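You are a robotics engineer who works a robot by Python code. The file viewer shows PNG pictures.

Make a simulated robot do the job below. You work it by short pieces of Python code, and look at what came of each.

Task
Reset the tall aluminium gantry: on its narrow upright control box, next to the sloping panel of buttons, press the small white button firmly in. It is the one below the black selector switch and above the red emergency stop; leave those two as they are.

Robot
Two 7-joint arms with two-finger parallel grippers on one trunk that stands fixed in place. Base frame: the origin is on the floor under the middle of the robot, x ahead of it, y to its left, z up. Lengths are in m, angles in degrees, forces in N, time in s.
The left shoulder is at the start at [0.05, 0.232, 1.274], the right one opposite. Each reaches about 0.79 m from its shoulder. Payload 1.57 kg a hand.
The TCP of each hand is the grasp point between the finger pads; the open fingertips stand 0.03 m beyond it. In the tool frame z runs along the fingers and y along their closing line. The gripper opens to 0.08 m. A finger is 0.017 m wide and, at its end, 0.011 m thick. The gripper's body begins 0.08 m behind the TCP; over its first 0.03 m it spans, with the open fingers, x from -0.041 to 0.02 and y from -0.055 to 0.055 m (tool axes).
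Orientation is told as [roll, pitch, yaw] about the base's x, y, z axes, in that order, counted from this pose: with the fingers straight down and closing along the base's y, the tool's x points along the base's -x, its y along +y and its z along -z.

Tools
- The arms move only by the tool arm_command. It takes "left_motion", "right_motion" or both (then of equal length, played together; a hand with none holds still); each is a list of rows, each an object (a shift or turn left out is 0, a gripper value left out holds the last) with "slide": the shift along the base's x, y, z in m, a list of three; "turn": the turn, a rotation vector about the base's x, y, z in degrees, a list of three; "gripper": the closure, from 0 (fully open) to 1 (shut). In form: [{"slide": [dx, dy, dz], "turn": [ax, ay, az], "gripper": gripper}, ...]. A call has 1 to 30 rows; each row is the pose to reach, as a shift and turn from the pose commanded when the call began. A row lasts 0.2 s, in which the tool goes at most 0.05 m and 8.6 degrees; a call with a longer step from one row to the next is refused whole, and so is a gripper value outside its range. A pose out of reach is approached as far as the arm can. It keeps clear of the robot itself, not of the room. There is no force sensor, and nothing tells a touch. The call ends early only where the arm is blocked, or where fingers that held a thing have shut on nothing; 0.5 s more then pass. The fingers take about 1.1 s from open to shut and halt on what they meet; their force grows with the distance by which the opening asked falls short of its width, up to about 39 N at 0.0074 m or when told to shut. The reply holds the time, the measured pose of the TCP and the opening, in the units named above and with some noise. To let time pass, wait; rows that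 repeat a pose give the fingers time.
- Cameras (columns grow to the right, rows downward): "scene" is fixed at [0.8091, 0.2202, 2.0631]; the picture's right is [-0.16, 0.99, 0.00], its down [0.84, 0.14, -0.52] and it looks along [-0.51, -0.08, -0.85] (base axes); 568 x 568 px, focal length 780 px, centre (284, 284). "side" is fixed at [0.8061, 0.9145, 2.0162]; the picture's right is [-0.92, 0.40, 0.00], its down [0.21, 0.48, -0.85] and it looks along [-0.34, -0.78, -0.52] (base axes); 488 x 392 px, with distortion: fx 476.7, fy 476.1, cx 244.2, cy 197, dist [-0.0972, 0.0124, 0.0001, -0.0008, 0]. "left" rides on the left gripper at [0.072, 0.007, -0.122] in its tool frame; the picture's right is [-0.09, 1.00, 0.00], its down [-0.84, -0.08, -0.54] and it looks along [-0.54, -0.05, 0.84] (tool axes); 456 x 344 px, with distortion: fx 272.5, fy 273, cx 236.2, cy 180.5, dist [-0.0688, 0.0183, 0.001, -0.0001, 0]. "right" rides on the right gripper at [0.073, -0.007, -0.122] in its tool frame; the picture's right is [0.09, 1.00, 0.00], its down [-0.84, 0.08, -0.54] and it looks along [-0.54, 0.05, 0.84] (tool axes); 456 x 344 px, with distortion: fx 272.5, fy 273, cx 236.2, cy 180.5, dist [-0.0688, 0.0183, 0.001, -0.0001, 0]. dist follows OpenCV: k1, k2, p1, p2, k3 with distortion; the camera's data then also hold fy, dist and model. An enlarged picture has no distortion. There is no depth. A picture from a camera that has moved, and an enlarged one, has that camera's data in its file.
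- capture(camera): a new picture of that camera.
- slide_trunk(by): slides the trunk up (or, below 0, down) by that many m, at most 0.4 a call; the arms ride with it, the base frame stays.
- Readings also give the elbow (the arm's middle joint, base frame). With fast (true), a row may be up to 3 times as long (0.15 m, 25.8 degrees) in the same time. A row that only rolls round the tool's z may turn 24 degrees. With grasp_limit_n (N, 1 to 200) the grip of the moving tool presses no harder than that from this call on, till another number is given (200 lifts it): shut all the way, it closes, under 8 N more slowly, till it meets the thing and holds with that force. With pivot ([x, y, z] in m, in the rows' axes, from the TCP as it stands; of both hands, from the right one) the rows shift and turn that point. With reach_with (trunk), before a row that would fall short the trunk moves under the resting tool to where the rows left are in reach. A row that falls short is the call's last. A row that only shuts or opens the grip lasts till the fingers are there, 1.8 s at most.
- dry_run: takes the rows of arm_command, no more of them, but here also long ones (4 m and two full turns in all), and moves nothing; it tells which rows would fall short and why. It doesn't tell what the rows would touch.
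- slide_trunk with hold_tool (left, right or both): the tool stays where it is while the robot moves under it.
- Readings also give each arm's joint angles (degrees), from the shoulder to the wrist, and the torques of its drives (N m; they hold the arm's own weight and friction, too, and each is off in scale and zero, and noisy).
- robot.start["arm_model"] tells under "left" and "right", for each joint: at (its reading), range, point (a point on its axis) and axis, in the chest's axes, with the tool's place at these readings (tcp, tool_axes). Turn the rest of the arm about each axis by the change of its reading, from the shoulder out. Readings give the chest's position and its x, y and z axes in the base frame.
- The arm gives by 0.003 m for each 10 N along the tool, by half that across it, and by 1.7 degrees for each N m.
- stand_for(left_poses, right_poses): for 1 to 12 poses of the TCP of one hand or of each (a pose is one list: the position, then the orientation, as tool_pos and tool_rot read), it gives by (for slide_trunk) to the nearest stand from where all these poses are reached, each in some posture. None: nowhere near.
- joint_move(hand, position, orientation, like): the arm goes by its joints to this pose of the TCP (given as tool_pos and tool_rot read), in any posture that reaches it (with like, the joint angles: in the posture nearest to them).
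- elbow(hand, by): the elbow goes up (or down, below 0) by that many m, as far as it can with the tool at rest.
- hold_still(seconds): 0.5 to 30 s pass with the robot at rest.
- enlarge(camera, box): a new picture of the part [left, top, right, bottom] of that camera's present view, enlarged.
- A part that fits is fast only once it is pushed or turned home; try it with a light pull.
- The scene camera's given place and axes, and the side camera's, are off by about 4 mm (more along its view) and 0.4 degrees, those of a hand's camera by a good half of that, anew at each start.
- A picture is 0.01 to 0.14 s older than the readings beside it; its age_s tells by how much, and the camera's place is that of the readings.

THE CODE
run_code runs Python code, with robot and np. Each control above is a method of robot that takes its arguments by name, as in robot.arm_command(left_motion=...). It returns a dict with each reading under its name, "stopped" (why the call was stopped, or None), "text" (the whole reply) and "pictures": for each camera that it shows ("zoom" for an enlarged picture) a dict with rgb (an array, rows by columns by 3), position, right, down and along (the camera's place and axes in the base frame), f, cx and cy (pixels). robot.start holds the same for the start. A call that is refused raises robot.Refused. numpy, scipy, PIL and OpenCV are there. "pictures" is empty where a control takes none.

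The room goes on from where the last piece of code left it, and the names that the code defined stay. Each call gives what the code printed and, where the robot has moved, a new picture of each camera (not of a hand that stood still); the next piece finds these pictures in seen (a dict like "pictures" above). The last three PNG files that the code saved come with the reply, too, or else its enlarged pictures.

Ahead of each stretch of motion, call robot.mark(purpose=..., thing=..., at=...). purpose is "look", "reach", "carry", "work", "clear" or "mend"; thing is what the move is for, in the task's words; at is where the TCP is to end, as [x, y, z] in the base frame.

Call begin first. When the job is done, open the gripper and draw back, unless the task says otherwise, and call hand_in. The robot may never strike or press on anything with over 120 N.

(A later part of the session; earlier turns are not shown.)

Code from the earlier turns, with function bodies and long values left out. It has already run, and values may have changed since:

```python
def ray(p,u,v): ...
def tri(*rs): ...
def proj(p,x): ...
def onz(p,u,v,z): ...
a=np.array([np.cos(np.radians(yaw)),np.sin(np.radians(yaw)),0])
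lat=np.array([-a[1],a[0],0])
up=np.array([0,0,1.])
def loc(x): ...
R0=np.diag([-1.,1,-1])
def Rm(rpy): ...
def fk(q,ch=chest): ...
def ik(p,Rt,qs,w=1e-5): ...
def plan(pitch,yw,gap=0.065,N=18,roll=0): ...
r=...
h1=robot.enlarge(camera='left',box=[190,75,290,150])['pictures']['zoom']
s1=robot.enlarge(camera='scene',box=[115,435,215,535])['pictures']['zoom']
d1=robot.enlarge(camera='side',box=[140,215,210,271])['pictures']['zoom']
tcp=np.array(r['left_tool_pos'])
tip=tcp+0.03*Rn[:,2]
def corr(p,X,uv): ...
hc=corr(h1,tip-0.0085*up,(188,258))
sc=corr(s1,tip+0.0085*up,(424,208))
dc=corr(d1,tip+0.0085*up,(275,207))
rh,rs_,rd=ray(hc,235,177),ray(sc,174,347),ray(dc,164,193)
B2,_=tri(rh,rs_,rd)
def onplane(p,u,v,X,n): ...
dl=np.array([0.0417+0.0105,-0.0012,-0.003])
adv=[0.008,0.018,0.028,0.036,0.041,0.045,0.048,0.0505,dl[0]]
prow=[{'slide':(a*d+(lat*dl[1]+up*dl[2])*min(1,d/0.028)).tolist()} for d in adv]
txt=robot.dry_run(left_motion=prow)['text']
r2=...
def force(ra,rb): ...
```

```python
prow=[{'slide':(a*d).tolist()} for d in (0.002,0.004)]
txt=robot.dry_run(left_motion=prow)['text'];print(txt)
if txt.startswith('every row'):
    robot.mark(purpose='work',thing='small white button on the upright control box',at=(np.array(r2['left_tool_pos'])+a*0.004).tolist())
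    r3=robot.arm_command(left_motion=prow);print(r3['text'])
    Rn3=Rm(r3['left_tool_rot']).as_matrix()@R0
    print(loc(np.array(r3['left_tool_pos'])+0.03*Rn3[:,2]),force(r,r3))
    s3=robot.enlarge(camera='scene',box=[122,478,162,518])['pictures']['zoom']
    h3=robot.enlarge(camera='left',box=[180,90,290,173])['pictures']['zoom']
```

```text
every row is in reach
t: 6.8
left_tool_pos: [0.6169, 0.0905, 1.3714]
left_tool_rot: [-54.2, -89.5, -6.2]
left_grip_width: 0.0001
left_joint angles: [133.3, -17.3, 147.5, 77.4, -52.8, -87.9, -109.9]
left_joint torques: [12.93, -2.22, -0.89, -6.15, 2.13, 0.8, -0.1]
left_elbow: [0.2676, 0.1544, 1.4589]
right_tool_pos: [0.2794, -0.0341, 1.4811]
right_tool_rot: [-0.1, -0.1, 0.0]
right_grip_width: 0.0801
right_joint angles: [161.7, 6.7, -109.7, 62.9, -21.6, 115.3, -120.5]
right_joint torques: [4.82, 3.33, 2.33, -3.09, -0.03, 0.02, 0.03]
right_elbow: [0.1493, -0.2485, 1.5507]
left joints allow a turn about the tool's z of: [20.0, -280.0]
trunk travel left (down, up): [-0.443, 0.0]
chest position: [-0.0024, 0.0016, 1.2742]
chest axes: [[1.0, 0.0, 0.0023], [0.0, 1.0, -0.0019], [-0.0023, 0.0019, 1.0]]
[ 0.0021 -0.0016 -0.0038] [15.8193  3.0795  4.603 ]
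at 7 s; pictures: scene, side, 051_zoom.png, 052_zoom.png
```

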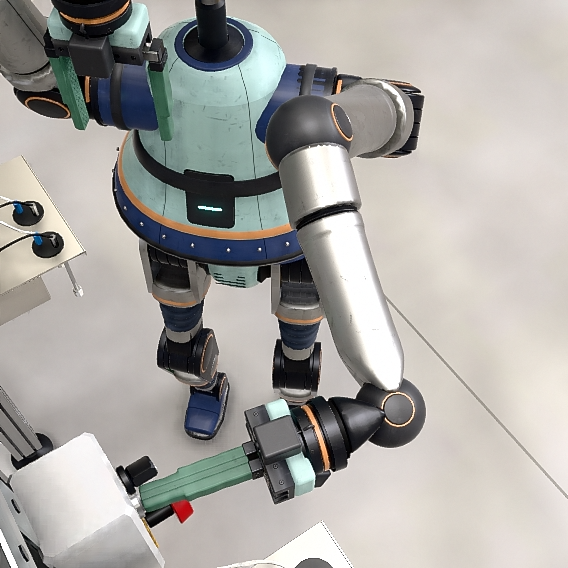

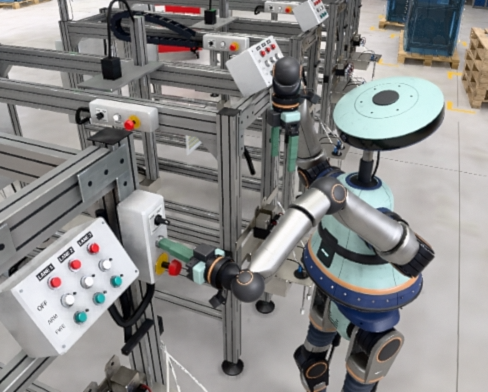

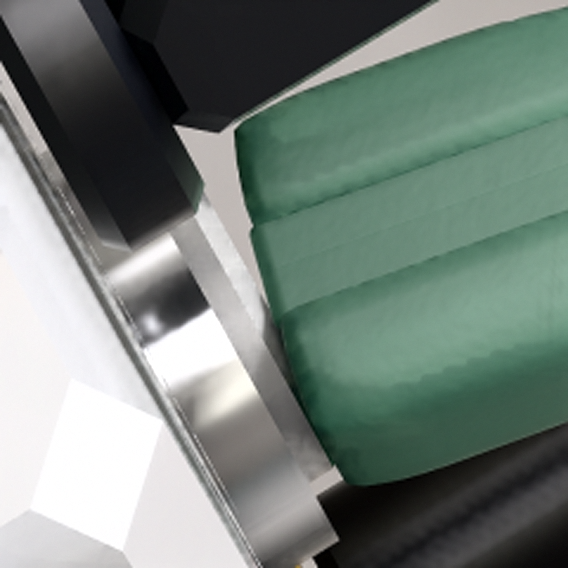

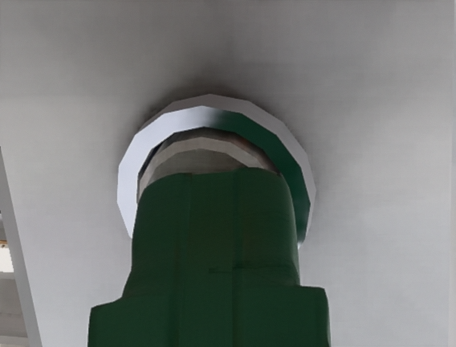

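```python
back=[0.008,0.022,0.042,0.065,0.088,0.108,0.125,0.138,0.146,0.150]
grip=[1,1,1,1,0.85,0.68,0.5,0.32,0.15,0]
crow=[{'slide':(-a*d+lat*0.2*max(0,d-0.022)).tolist(),'gripper':g} for d,g in zip(back,grip)]
txt=robot.dry_run(left_motion=crow)['text'];print(txt)
if txt.startswith('every row'):
    robot.mark(purpose='clear',thing='small white button on the upright control box',at=(np.array(r3['left_tool_pos'])+a*0.0087+crow[-1]['slide']).tolist())
    r4=robot.arm_command(left_motion=crow);print(r4['text'])
    s4=robot.enlarge(camera='scene',box=[70,428,210,568])['pictures']['zoom']
    d4=robot.enlarge(camera='side',box=[105,180,205,290])['pictures']['zoom']
```

```text
every row is in reach
t: 9.0
left_tool_pos: [0.5415, 0.2119, 1.3715]
left_tool_rot: [-109.5, -89.9, 49.6]
left_grip_width: 0.0796
left_joint angles: [138.2, -8.5, 136.9, 92.5, -62.1, -107.4, -117.4]
left_joint torques: [10.83, -1.02, -1.74, -2.98, 0.62, -0.42, -0.05]
left_elbow: [0.256, 0.2028, 1.4817]
right_tool_pos: [0.2825, -0.0348, 1.4799]
right_tool_rot: [0.0, 0.0, 0.0]
right_grip_width: 0.0801
right_joint angles: [161.7, 6.7, -109.7, 63.1, -21.6, 115.2, -120.4]
right_joint torques: [4.94, 3.49, 2.49, -3.21, -0.02, 0.04, 0.03]
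right_elbow: [0.1482, -0.2489, 1.5519]
left joints allow a turn about the tool's z of: [60.0, -290.0]
trunk travel left (down, up): [-0.443, 0.0]
chest position: [-0.0004, 0.0016, 1.2733]
chest axes: [[1.0, 0.0, 0.0], [0.0, 1.0, -0.0001], [0.0, 0.0001, 1.0]]
at 9 s; pictures: scene, left, side, 056_zoom.png, 057_zoom.png
```

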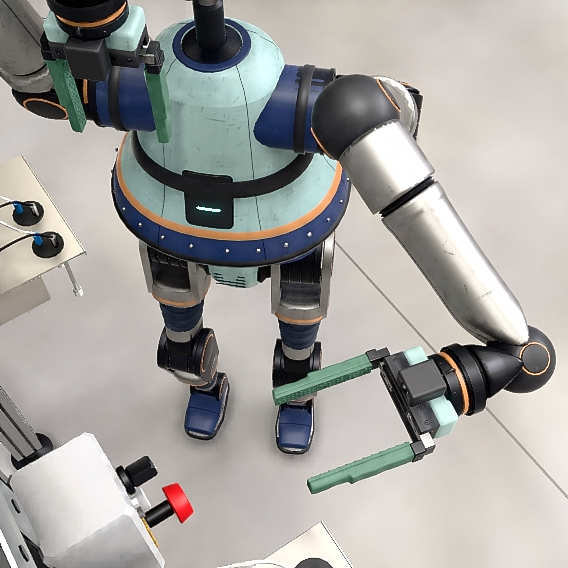

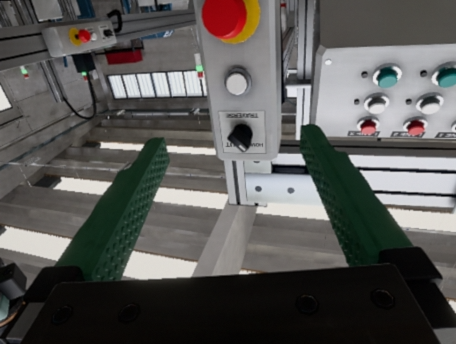

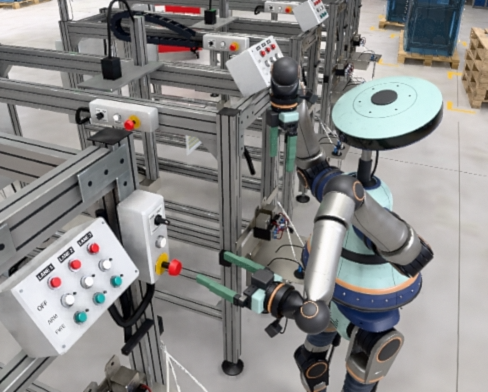

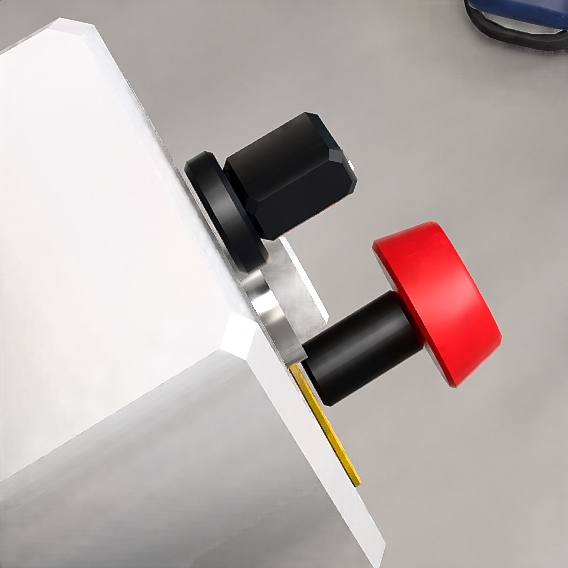

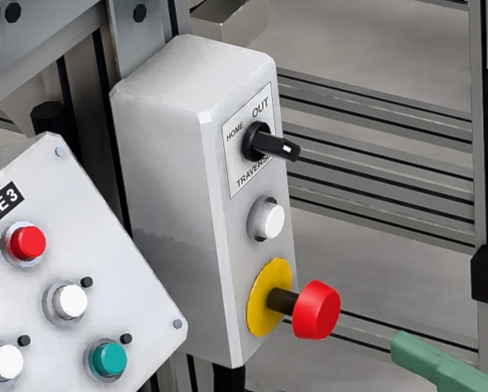

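Request:
hand_in()

```text
Handed in.
```

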